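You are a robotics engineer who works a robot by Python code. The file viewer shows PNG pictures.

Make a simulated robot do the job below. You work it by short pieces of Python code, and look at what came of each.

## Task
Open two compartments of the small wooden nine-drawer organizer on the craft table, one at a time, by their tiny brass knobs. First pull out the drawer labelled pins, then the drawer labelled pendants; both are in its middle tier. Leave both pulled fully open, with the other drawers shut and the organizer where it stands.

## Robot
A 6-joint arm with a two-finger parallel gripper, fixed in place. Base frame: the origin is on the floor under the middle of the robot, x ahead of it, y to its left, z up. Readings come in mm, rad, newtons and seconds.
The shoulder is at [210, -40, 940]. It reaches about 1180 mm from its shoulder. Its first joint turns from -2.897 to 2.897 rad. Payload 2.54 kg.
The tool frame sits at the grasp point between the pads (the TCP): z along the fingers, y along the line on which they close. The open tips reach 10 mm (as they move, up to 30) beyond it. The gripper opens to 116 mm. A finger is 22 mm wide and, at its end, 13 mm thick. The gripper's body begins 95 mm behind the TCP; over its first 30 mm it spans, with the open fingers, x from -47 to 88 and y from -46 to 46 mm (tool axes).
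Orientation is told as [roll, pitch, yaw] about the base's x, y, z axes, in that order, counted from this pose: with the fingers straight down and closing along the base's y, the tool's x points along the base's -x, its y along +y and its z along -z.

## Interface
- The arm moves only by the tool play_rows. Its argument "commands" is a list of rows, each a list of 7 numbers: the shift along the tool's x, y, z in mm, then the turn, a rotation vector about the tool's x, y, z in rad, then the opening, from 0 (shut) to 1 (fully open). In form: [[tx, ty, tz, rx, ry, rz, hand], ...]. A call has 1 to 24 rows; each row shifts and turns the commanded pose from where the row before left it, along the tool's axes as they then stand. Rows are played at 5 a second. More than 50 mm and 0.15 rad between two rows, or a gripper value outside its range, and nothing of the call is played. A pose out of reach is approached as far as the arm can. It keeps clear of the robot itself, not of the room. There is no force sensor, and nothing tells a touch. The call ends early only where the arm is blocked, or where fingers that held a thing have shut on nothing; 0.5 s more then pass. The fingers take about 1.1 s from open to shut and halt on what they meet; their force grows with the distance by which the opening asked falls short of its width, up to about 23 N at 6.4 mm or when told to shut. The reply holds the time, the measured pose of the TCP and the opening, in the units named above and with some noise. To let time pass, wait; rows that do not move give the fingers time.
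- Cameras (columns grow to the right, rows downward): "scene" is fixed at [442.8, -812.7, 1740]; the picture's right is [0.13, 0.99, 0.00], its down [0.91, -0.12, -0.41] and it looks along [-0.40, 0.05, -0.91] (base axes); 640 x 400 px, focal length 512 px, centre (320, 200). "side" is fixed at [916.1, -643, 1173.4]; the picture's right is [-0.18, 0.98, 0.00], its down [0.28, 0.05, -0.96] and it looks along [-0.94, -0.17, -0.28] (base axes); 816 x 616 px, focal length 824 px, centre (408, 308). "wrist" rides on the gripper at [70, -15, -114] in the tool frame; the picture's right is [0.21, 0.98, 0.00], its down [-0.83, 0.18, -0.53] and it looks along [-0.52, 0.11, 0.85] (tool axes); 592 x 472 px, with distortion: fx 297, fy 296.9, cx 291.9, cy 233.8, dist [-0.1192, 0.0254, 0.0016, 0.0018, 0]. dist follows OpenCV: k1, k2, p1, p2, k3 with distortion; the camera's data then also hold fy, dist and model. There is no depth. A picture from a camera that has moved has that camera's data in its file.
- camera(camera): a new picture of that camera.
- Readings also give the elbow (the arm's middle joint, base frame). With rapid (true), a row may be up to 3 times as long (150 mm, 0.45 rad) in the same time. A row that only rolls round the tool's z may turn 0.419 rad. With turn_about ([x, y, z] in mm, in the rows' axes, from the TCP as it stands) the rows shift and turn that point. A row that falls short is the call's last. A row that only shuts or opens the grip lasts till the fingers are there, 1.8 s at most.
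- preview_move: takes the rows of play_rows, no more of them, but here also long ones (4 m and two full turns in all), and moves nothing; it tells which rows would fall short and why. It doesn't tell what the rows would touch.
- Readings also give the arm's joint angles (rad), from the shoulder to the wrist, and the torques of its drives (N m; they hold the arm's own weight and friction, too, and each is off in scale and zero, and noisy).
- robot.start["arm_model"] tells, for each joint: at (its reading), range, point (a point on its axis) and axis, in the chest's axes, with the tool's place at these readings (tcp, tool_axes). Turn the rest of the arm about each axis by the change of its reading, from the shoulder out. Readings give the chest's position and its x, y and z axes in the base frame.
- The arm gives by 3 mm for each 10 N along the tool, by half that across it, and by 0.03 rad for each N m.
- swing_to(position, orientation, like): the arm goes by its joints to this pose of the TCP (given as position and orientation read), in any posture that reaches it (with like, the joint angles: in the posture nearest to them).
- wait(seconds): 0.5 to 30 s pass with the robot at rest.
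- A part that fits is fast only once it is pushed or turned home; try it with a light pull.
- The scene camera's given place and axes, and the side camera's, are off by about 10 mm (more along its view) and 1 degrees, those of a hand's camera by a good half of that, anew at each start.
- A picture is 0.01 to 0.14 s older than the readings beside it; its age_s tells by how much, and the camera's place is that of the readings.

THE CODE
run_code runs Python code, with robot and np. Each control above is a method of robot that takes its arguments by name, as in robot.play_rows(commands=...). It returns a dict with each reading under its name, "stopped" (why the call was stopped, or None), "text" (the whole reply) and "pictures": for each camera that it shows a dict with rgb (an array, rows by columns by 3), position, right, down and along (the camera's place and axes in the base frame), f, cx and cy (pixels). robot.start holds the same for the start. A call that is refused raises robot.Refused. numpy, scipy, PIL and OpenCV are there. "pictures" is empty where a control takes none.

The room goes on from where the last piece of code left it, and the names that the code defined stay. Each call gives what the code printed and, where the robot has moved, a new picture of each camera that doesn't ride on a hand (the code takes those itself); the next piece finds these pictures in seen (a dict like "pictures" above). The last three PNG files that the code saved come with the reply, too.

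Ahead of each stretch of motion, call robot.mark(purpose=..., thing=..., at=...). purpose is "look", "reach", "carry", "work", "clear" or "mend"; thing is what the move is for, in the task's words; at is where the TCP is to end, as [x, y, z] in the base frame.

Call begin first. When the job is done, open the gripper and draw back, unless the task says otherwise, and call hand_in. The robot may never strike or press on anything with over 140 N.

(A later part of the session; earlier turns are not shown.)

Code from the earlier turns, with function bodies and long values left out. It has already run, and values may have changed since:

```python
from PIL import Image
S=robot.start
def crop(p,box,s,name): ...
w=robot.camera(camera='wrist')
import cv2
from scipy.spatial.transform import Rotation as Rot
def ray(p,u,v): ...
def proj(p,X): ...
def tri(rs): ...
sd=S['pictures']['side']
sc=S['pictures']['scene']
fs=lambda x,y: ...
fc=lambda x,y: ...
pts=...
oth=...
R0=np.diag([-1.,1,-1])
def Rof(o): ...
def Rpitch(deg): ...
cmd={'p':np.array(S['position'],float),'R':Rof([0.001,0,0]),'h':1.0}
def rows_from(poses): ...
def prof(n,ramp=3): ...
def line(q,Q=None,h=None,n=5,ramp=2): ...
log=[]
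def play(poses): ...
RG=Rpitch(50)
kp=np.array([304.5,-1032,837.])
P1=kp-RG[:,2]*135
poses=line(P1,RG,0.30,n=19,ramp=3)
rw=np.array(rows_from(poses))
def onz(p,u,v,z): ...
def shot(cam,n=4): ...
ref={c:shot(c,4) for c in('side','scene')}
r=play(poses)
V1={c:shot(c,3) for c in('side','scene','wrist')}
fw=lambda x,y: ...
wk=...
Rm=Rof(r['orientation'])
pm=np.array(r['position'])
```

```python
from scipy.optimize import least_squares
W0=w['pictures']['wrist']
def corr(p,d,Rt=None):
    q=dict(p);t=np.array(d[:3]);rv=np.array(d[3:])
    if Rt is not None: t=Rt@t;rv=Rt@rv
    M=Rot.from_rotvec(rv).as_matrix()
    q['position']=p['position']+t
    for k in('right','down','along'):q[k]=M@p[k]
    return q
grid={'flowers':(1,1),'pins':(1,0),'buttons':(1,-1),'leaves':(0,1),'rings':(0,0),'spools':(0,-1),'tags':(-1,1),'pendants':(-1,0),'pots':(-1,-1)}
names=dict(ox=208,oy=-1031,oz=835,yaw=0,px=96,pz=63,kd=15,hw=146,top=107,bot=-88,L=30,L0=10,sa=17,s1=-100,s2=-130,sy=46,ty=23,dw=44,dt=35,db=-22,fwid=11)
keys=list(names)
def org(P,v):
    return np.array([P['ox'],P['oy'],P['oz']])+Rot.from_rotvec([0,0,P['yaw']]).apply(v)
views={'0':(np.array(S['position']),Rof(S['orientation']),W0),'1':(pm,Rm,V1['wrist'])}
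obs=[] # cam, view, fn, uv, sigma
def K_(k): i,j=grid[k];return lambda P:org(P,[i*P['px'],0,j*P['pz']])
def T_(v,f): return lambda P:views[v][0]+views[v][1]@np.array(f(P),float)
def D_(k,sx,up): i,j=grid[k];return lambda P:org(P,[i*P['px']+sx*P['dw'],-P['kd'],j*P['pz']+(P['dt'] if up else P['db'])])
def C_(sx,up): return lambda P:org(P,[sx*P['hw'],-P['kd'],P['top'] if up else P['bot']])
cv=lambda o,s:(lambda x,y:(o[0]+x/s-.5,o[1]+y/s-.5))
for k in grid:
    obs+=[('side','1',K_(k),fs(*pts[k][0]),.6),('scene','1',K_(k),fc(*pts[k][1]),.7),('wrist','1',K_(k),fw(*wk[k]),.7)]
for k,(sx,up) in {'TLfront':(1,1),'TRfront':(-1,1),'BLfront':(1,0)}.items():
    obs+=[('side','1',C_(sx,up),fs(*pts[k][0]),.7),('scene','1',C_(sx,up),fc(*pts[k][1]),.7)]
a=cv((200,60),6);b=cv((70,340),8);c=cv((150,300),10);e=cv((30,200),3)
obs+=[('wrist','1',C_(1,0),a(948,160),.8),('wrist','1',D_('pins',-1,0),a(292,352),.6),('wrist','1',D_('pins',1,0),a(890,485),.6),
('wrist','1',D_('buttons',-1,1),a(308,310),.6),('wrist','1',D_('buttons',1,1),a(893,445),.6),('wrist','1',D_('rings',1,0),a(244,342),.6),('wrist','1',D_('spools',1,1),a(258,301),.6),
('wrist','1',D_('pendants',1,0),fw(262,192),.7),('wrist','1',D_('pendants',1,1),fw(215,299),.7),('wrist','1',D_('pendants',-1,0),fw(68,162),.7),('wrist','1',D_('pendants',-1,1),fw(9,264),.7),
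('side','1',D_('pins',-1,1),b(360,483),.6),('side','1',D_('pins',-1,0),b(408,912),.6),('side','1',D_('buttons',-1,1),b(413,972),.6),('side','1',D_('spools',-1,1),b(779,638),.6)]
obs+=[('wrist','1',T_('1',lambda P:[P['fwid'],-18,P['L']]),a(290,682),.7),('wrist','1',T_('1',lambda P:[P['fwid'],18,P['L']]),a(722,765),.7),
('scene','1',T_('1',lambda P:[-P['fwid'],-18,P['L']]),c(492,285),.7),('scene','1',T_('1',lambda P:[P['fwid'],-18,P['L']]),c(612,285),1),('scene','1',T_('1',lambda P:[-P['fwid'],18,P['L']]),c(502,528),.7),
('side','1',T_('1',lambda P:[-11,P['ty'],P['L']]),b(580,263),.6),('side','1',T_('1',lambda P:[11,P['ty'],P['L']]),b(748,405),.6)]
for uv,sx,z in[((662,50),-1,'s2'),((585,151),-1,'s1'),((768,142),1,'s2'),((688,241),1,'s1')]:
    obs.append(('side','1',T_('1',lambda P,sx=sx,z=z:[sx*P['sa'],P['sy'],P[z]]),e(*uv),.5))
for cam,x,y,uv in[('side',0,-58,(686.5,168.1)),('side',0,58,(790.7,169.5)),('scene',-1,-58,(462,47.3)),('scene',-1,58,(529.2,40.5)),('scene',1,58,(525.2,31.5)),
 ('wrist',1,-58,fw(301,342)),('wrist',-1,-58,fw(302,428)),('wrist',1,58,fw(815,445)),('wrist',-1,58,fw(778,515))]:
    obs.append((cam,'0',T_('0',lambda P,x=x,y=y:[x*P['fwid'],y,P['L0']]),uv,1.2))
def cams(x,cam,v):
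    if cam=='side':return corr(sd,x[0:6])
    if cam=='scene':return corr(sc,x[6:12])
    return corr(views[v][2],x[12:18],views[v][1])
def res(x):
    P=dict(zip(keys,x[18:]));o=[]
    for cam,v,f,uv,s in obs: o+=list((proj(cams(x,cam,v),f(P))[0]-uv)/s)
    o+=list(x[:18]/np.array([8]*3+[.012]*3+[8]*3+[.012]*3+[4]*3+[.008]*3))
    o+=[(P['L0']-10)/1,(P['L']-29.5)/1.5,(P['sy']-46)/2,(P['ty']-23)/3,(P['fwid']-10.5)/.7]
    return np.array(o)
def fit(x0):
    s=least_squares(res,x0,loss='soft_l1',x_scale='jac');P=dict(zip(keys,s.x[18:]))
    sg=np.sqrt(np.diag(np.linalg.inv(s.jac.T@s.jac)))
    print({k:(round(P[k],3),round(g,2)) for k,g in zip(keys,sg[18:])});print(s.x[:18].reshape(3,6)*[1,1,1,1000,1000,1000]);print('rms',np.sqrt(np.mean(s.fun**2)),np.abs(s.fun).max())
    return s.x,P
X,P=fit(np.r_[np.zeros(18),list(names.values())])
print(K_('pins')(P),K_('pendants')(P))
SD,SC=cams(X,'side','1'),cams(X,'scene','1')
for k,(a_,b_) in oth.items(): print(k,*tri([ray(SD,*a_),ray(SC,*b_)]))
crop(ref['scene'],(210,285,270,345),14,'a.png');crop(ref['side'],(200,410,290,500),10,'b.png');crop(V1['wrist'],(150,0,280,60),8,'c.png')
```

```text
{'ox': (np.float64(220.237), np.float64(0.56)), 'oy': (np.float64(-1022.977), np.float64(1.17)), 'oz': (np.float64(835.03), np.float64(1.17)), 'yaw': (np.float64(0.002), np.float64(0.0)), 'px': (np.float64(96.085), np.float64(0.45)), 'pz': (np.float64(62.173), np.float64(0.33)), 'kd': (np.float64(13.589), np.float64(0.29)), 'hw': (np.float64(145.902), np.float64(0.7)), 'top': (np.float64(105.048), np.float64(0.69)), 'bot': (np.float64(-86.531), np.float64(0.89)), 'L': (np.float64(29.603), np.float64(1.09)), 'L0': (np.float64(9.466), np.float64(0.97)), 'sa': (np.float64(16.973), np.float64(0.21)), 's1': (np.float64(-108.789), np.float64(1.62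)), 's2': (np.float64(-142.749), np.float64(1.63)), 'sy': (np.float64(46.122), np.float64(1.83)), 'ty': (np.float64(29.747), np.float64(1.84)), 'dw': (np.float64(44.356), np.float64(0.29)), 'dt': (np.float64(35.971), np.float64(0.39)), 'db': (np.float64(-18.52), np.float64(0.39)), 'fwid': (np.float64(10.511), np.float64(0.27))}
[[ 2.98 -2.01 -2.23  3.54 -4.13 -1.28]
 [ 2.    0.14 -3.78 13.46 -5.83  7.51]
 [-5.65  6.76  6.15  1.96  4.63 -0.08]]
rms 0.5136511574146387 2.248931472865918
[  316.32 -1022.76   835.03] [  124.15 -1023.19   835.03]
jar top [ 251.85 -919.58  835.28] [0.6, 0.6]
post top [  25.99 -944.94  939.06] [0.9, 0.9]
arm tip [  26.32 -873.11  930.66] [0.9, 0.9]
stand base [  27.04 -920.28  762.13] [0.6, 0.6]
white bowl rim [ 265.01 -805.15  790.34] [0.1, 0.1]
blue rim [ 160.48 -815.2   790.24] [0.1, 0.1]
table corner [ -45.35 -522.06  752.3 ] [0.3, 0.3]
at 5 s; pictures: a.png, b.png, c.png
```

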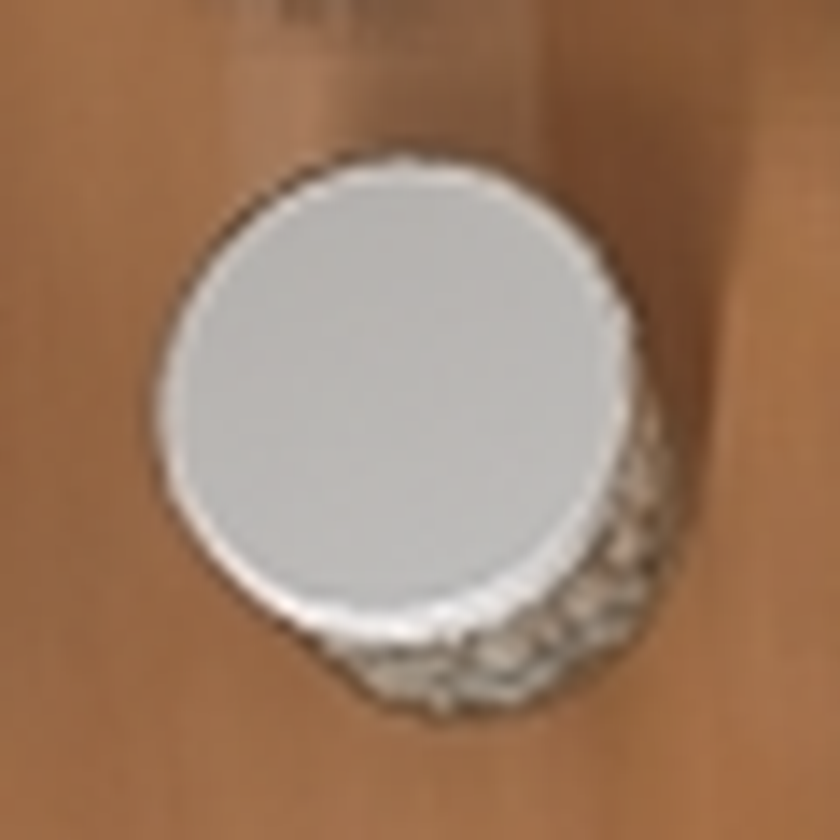

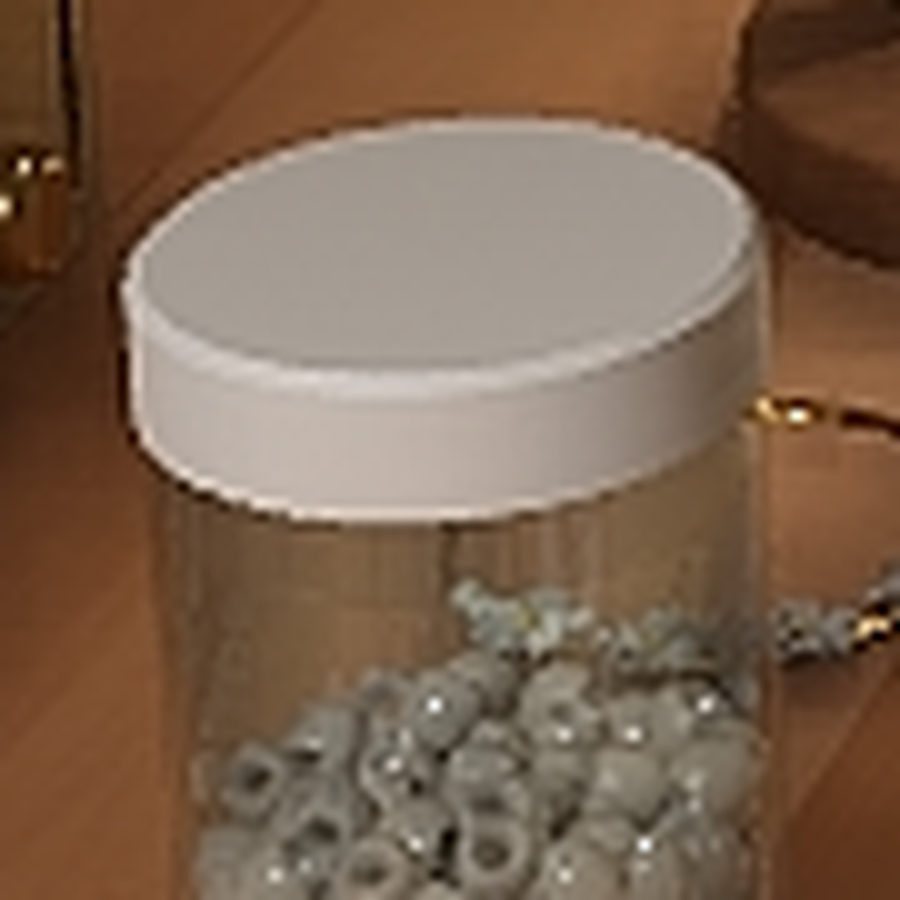

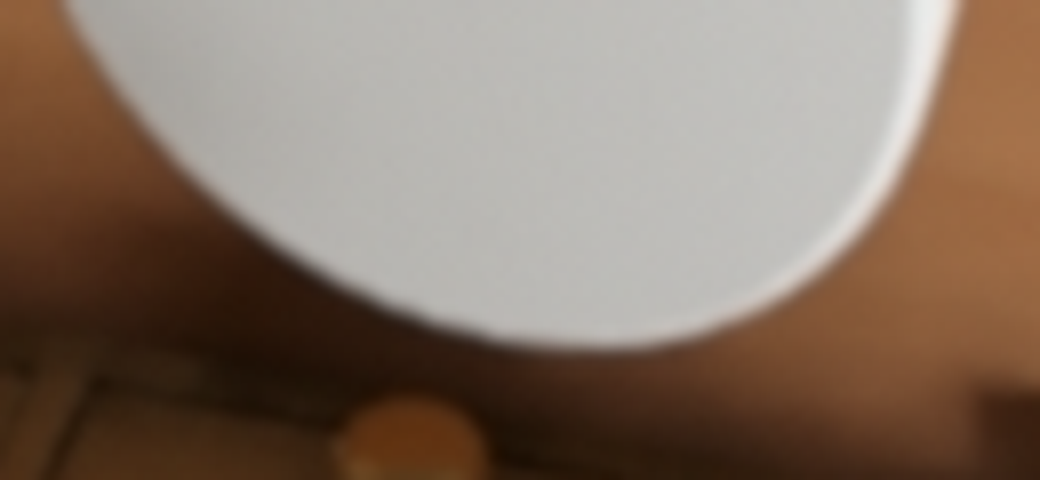

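```python
off=np.array(r['position'])-cmd['p']
G1=np.array([316.3,-1006.2,849.5])
r=play(line(G1-RG[:,2]*24-off,h=0.28,n=6,ramp=2))
V2={c:shot(c,3) for c in('side','scene','wrist')};V2['r']=r
views['2']=(np.array(r['position']),Rof(r['orientation']),V2['wrist'])
def mark_img(p,cam,Xs,box,s,name):
    im=Image.fromarray(np.asarray(p['rgb']).astype(np.uint8)).crop(box);im=np.array(im.resize((im.width*s,im.height*s),Image.LANCZOS))
    for u,v in proj(cam,Xs):
        cv2.drawMarker(im,(int((u+.5-box[0])*s),int((v+.5-box[1])*s)),(0,255,255),cv2.MARKER_CROSS,10,1)
    Image.fromarray(im).save(name)
g=r['finger_gap']/2
Xs=[K_(k)(P) for k in grid]+[T_('2',lambda P:[x,y,P['L']])(P) for x in(-10.5,10.5) for y in(-g,g)]+[D_(k,s,u)(P) for k in('pins','buttons') for s in(-1,1) for u in(0,1)]
mark_img(V2['wrist'],cams(X,'wrist','2'),Xs,(170,40,400,270),5,'a.png')
mark_img(V2['side'],SD,Xs,(60,380,200,520),8,'b.png')
mark_img(V2['scene'],SC,Xs,(150,300,250,400),10,'c.png')
```

```text
clock: 6.5
position: [314.3, -990.2, 867.6]
orientation: [0.001, -0.699, -1.567]
finger_gap: 32.9
joint angles: [1.44, 0.869, 0.0, 2.012, -0.106, 0.878, 0.168]
joint torques: [-0.3, -30.85, -1.22, -11.76, -0.04, -1.84, 0.08]
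elbow: [253.9, -378.9, 1227.8]
joints allow a turn about the tool's z of: [2.793, -3.142]
chest position: [211.2, -3.1, 939.9]
chest axes: [[1.0, 0.0, -0.0005], [0.0, 1.0, 0.0028], [0.0005, -0.0028, 1.0]]
stopped None cmd [ 315.5 -992.4  865.9] err [-1.2  2.2  1.7] rot err mrad [-0.87 -0.77  4.44]
at 6 s; pictures: scene, side, a.png, b.png, c.png
```

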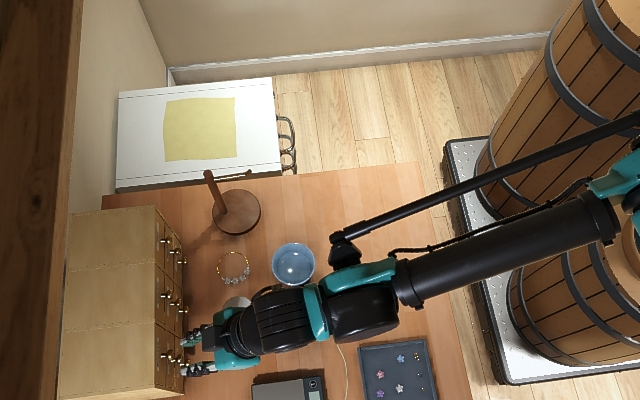

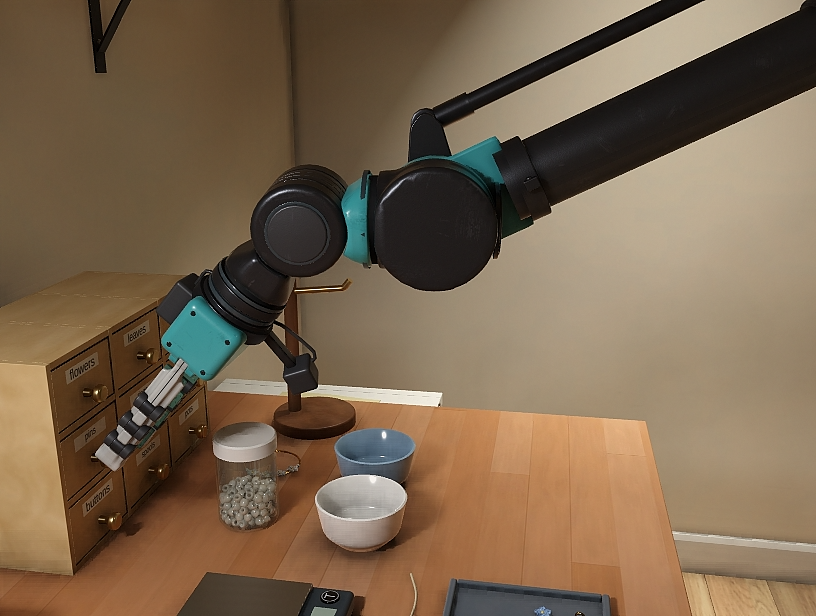

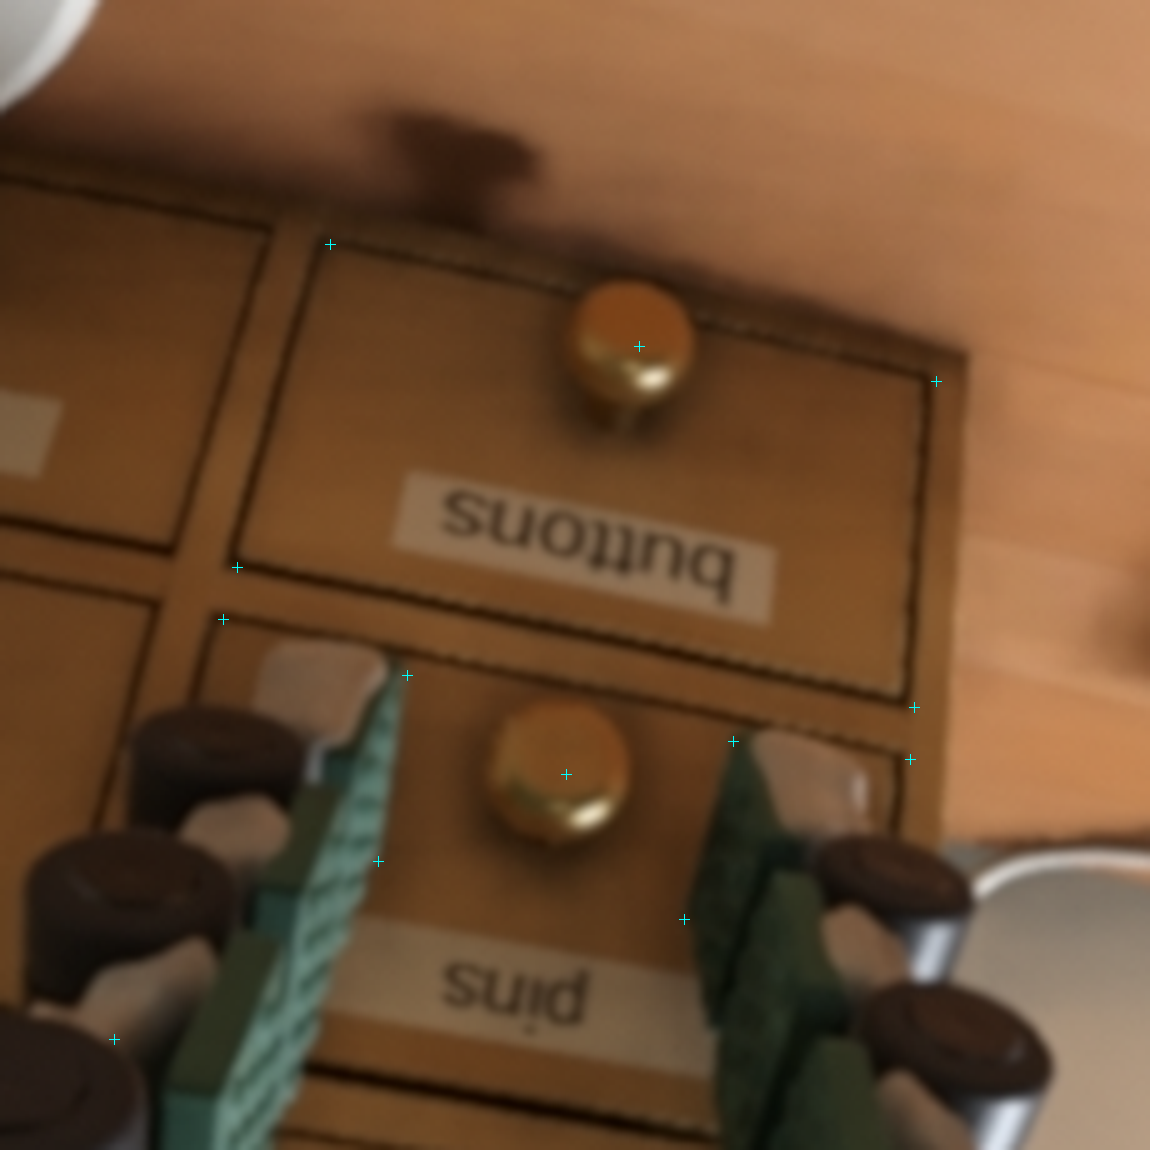

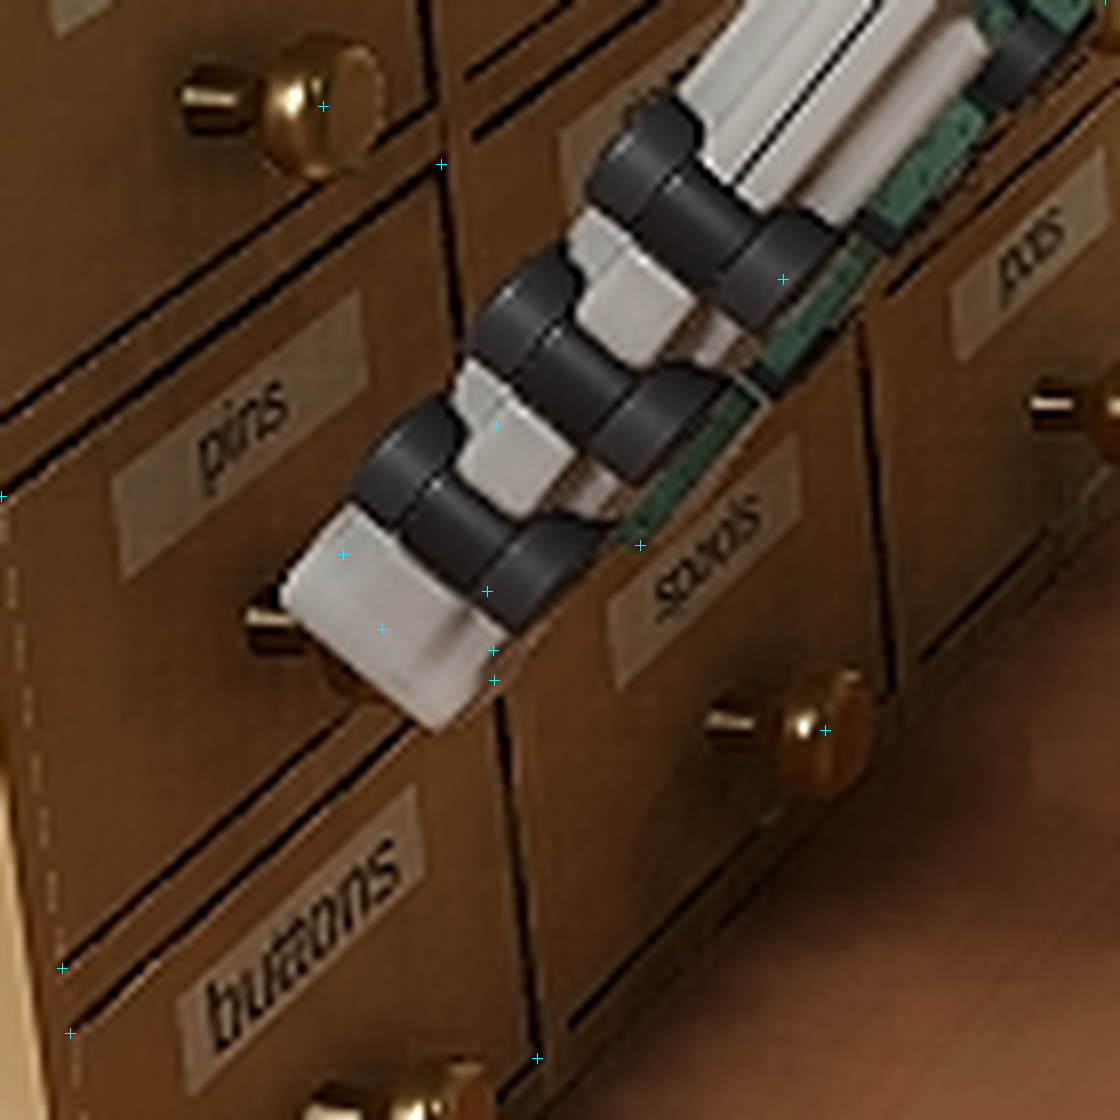

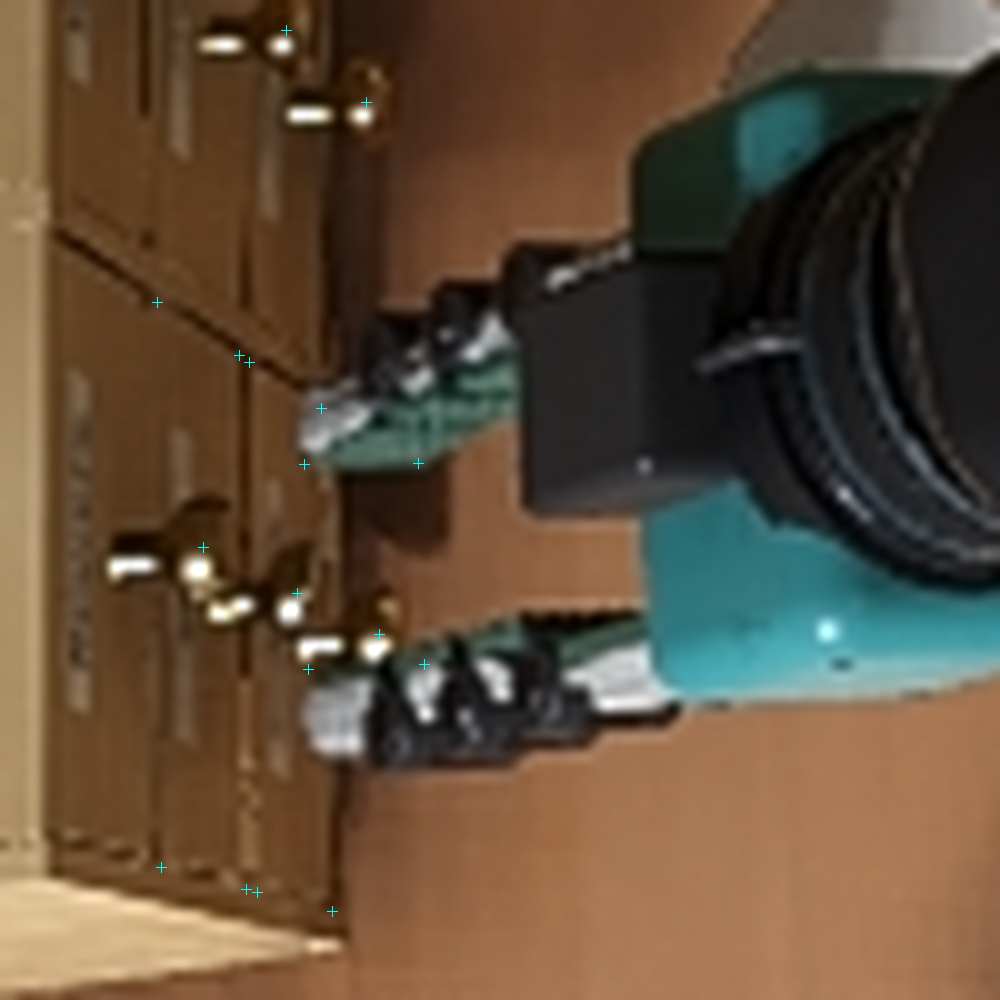

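```python
off=np.array([-0.8,2.1,1.7])
G1=np.array([315.6,-1006.0,849.5])
ps=line(G1-off,h=0.22,n=4,ramp=1)
ps+=[(ps[-1][0],ps[-1][1],0.095)]
r=play(ps)
def look(v,r):
    V={c:shot(c,3) for c in('side','scene','wrist')};V['r']=r
    views[v]=(np.array(r['position']),Rof(r['orientation']),V['wrist']);return V
V3=look('3',r)
crop(V3['wrist'],(170,60,400,290),5,'a.png')
crop(V3['side'],(60,380,200,520),8,'b.png')
crop(V3['scene'],(150,300,250,400),10,'c.png')
```

```text
clock: 8.7
position: [315.8, -1006.9, 850.5]
orientation: [-0.001, -0.7, -1.568]
finger_gap: 15.7
joint angles: [1.442, 0.925, 0.0, 2.009, -0.108, 0.876, 0.166]
joint torques: [-0.82, -31.02, -1.29, -12.76, -0.1, -2.94, 0.11]
elbow: [253.8, -390.7, 1207.2]
joints allow a turn about the tool's z of: [2.793, -3.142]
chest position: [211.2, -3.0, 939.9]
chest axes: [[1.0, 0.0, -0.0005], [0.0, 1.0, 0.0027], [0.0005, -0.0027, 1.0]]
stopped None cmd [  316.4 -1008.1   847.8] err [-0.6  1.2  2.7] rot err mrad [-1.87  0.76  2.15]
at 9 s; pictures: scene, side, a.png, b.png, c.png
```

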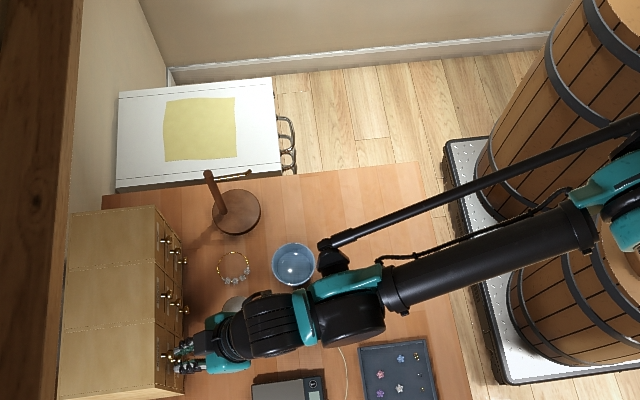

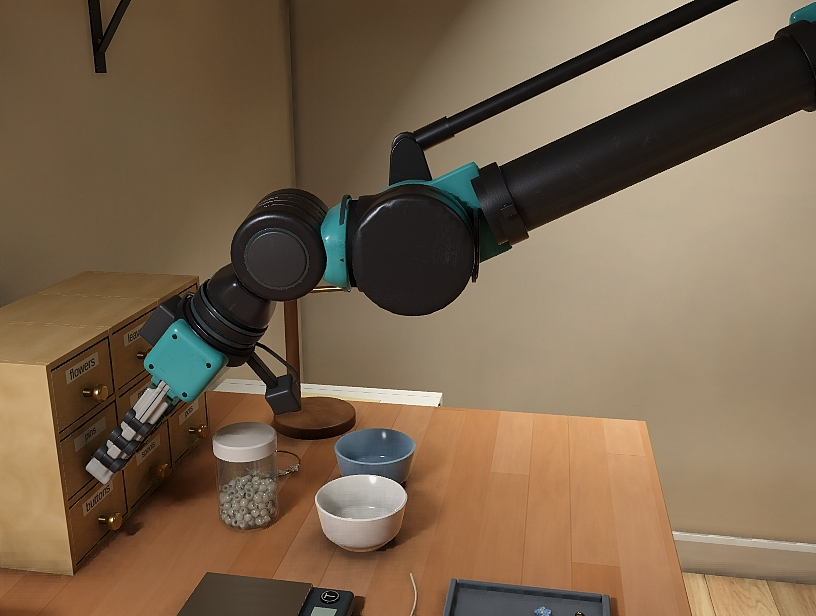

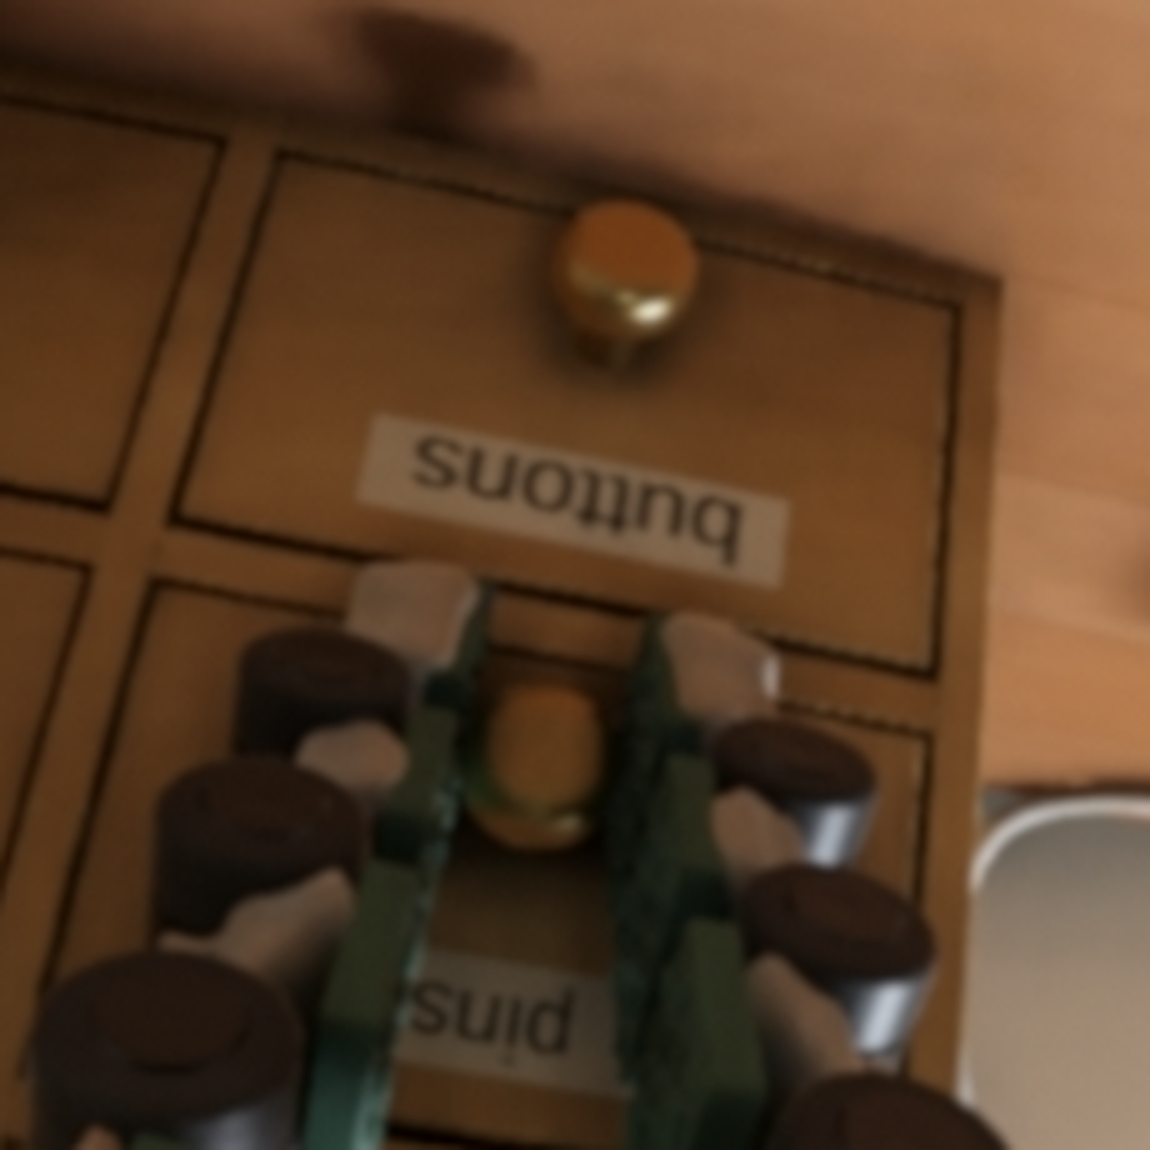

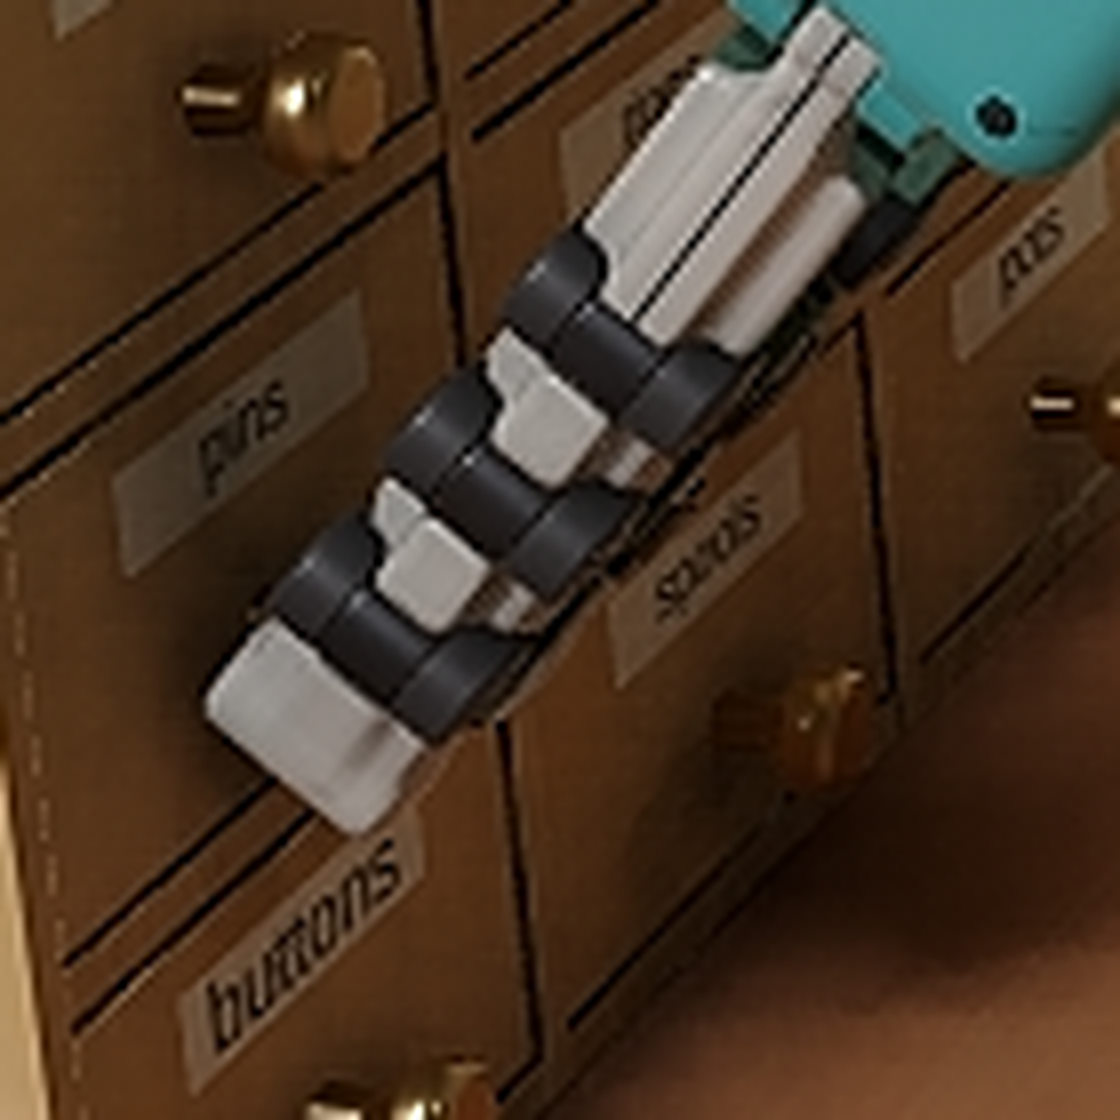

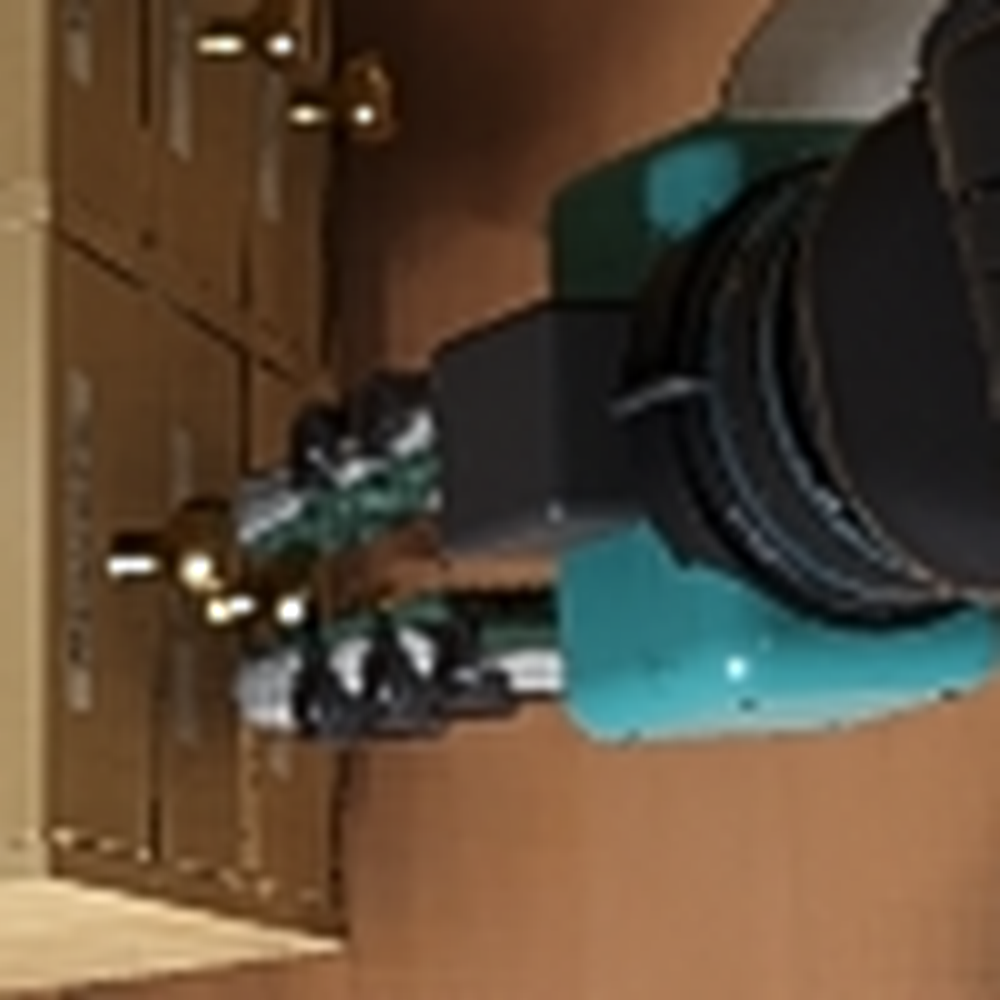

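```python
def shift(a,b,box):
    x0,y0,x1,y1=box
    f=lambda p:(lambda g:(cv2.GaussianBlur(g,(0,0),.8)-cv2.GaussianBlur(g,(0,0),4))[y0:y1,x0:x1].copy())(np.log(np.asarray(p['rgb'],np.float32).mean(2)+10))
    A,B=f(a),f(b)
    try:
        cc,M=cv2.findTransformECC(A,B,np.eye(2,3,dtype=np.float32),cv2.MOTION_TRANSLATION,(3,100,1e-5),None,1)
        return M[:,2].round(2),round(cc,2)
    except Exception as ex: return np.array([9,9]),0
def status(V,Vg):
    s=dict(org=shift(ref['side'],V['side'],(5,335,112,405)),orgsc=shift(ref['scene'],V['scene'],(90,198,165,280)),jar=shift(ref['side'],V['side'],(218,495,282,532)),knob=shift(Vg['wrist'],V['wrist'],(258,190,298,236)))
    print(s);return s
print(status(V3,V3))
y0=cmd['p'][1];ym0=r['position'][1]
robot.mark(purpose='work',thing='drawer labelled pins',at=[315.6,-913,850])
r=play(line(cmd['p']+[-0.1,72,0.6],n=9,ramp=2))
V4=look('4',r);status(V4,V3);print('pulled',r['position'][1]-ym0)
crop(V4['wrist'],(0,0,592,472),2,'a.png')
crop(V4['side'],(40,360,300,580),4,'b.png')
crop(V4['scene'],(140,280,290,400),7,'c.png')
```

```text
{'org': (array([ 0.19, -0.09], dtype=float32), 0.98), 'orgsc': (array([-0.05, -0.08], dtype=float32), 0.97), 'jar': (array([-0.  ,  0.01], dtype=float32), 1.0), 'knob': (array([0., 0.], dtype=float32), 1.0)}
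{'org': (array([ 0.19, -0.09], dtype=float32), 0.98), 'orgsc': (array([-0.05, -0.08], dtype=float32), 0.97), 'jar': (array([-0.  ,  0.01], dtype=float32), 1.0), 'knob': (array([0., 0.], dtype=float32), 1.0)}
clock: 11.5
position: [316.1, -934.6, 850.2]
orientation: [-0.002, -0.698, -1.565]
finger_gap: 15.7
joint angles: [1.428, 0.777, 0.0, 2.152, -0.119, 0.878, 0.182]
joint torques: [-2.37, -30.06, -1.17, -12.6, 0.1, -3.23, 0.02]
elbow: [254.0, -347.2, 1257.5]
joints allow a turn about the tool's z of: [2.793, -3.142]
chest position: [211.2, -3.2, 939.9]
chest axes: [[1.0, 0.0, -0.0005], [0.0, 1.0, 0.0029], [0.0005, -0.0029, 1.0]]
stopped None cmd [ 316.3 -936.1  848.4] err [-0.2  1.5  1.8] rot err mrad [0.13 1.53 4.51]
{'org': (array([-0.46, -0.55], dtype=float32), 0.95), 'orgsc': (array([-0.48, -0.01], dtype=float32), 0.88), 'jar': (array([-0.03,  0.03], dtype=float32), 0.95), 'knob': (array([-0.  ,  0.07], dtype=float32), 0.92)}
pulled 72.29999999999995
at 12 s; pictures: scene, side, a.png, b.png, c.png
```

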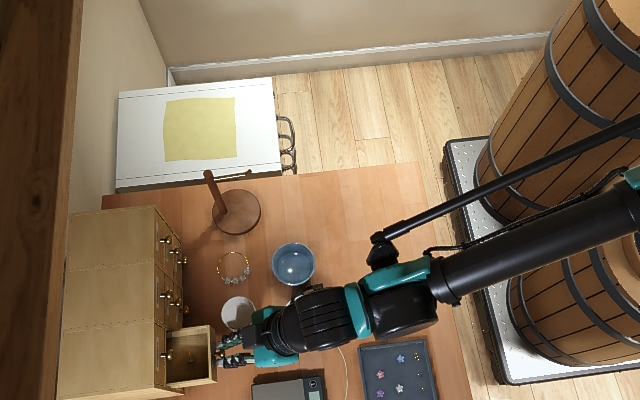

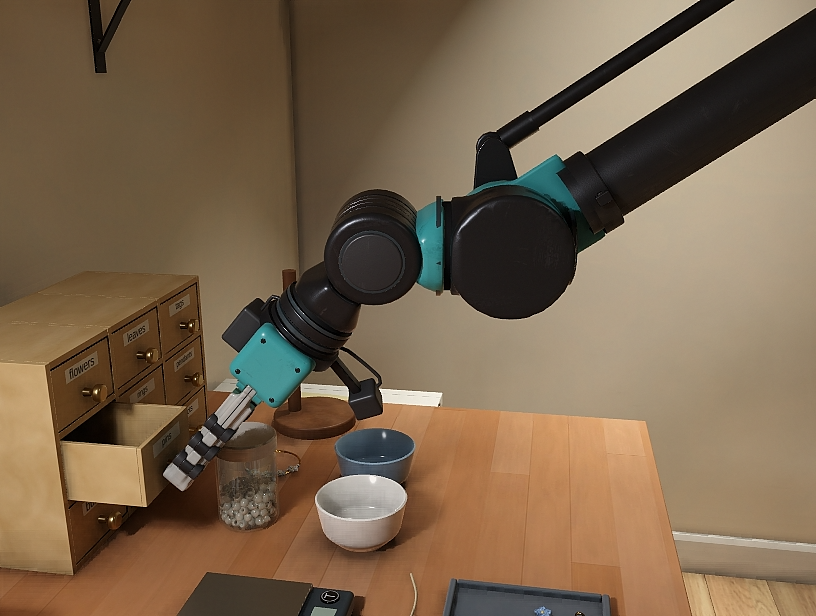

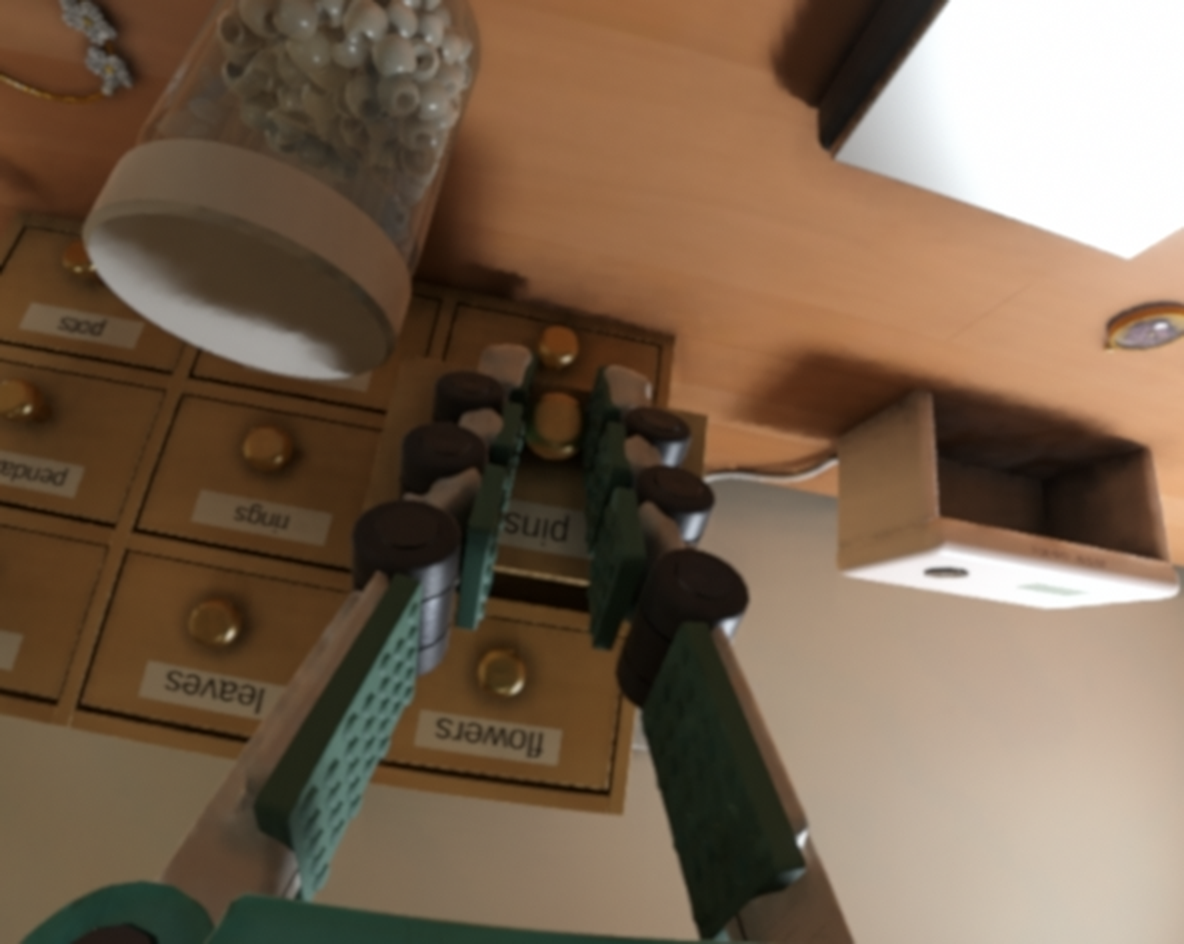

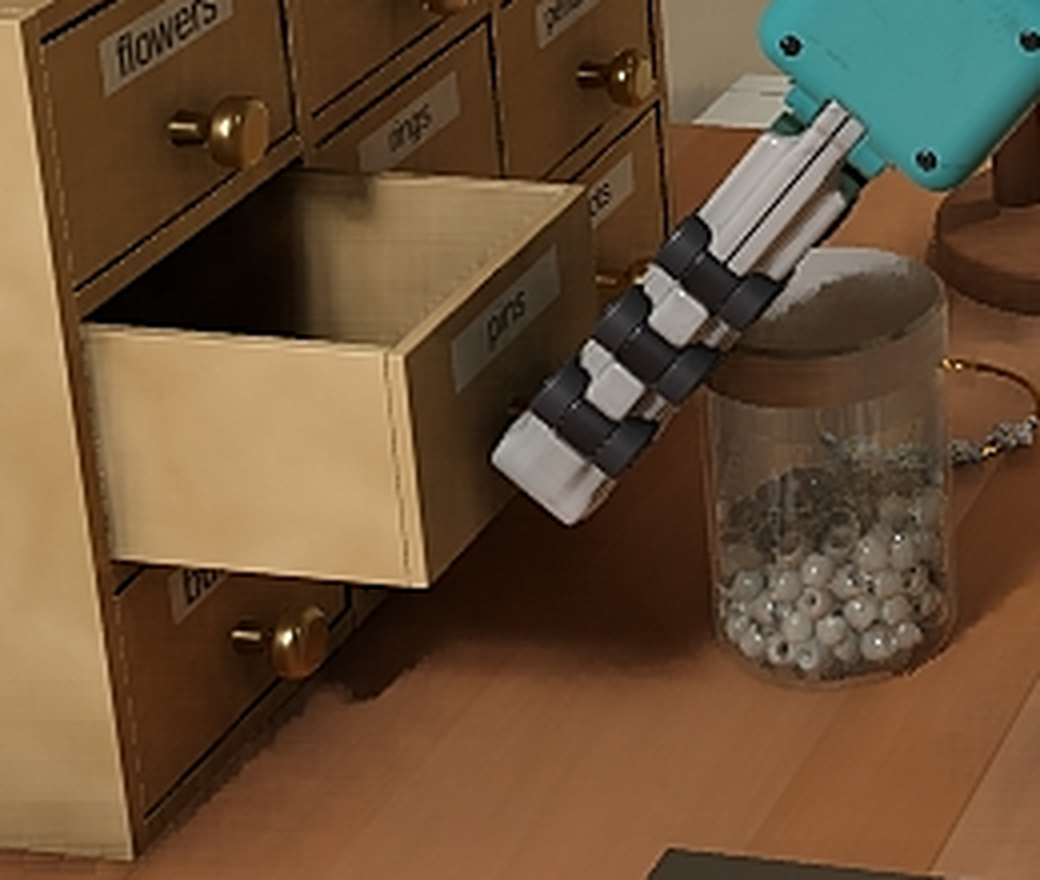

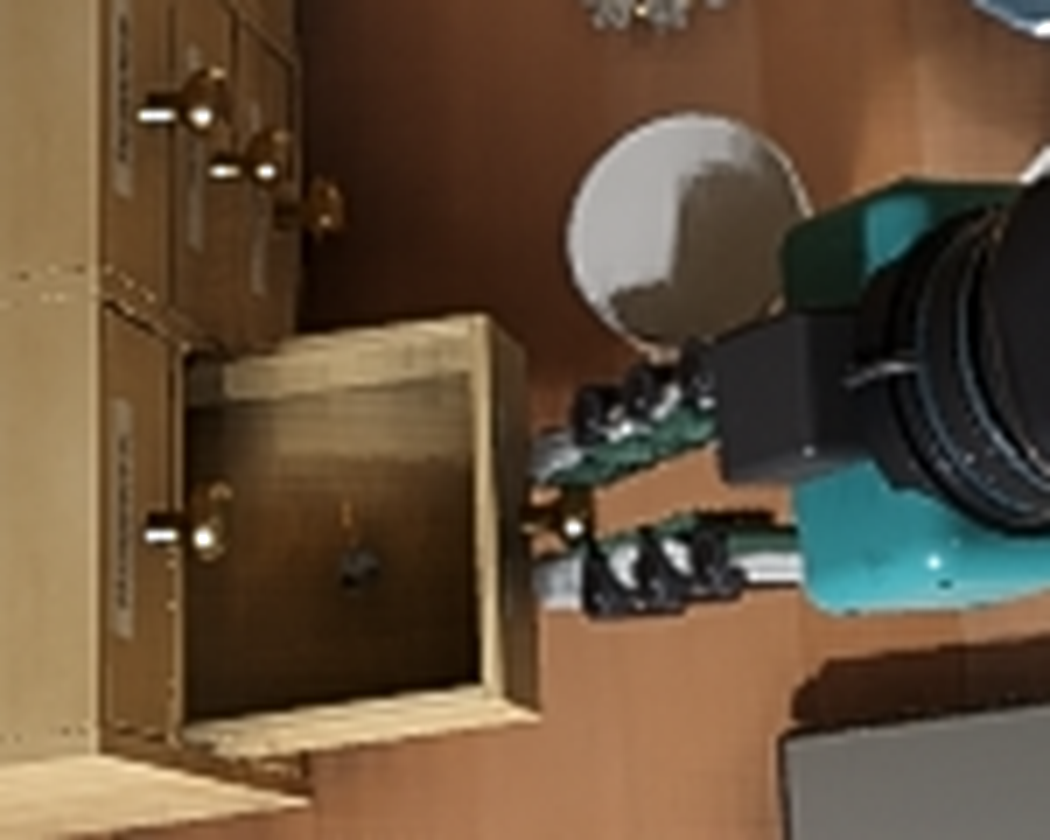

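```python
W4=cams(X,'wrist','4')
def ony(p,u,v,y):
    o,d=ray(p,u,v);return o+d*(y-o[1])/d[1]
yf=-1036.4+72.3
print('drawer corners',ony(W4,*fw(400,356),yf),ony(W4,*fw(707,414),yf))
s4=cv((40,360),4);c4=cv((140,280),7)
print(tri([ray(SD,*s4(586,184)),ray(SC,*c4(489,314))]),tri([ray(SD,*s4(404,352)),ray(SC,*c4(501,698))]),tri([ray(SD,*s4(428,588)),ray(SC,*c4(541,718)),ray(W4,*fw(707,414))]))
ja=cv((210,285),14);jb=cv((200,410),10);jc=cv((150,0),8)
rim=[(SC,ja(*q)) for q in[(158,415),(400,160),(250,220),(560,215),(205,550)]]+[(SD,jb(*q)) for q in[(122,290),(500,118),(300,157),(700,160),(760,230)]]+[(cams(X,'wrist','1'),jc(*q)) for q in[(65,5),(250,232),(580,352),(860,240),(960,5)]]+[(W4,fw(*q)) for q in[(83,235),(130,305),(230,360),(330,380),(388,355)]]
def jr(x): return [np.linalg.norm(onz(p,*uv,x[2])[:2]-x[:2])-x[3] for p,uv in rim]
s=least_squares(jr,[252,-920,835,30]);print(s.x,np.array(s.fun))
J=s.x
xe=ony(W4,*fw(400,356),yf)[0]
print('travel at contact',J[1]-np.sqrt(J[3]**2-(xe-J[0])**2)+1036.4)
print('depth',onz(SD,*fs(218,44),940),onz(SD,*fs(676,65),940))
crop(V4['wrist'],(150,120,270,240),8,'a.png')
```

```text
drawer corners [ 271.33 -964.1   819.33] [ 357.71 -964.1   818.04]
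(array([ 272.61, -964.72,  871.43]), [1.0, 1.0]) (array([ 359.26, -964.88,  871.35]), [0.4, 0.4]) (array([ 358.88, -965.16,  817.28]), [0.2, 0.8, 0.8])
[ 251.25 -920.45  836.58   29.29] [-0.2   0.35 -0.05  0.69 -0.24  0.32 -0.   -2.38 -0.65 -0.09 -0.23  0.71
  0.43  0.32  0.93 -0.23  0.46  1.38  0.1  -1.6 ]
travel at contact 94.61793328986187
depth [   76.62 -1175.82   940.  ] [   74.81 -1036.23   940.  ]
at 12 s; pictures: a.png
```

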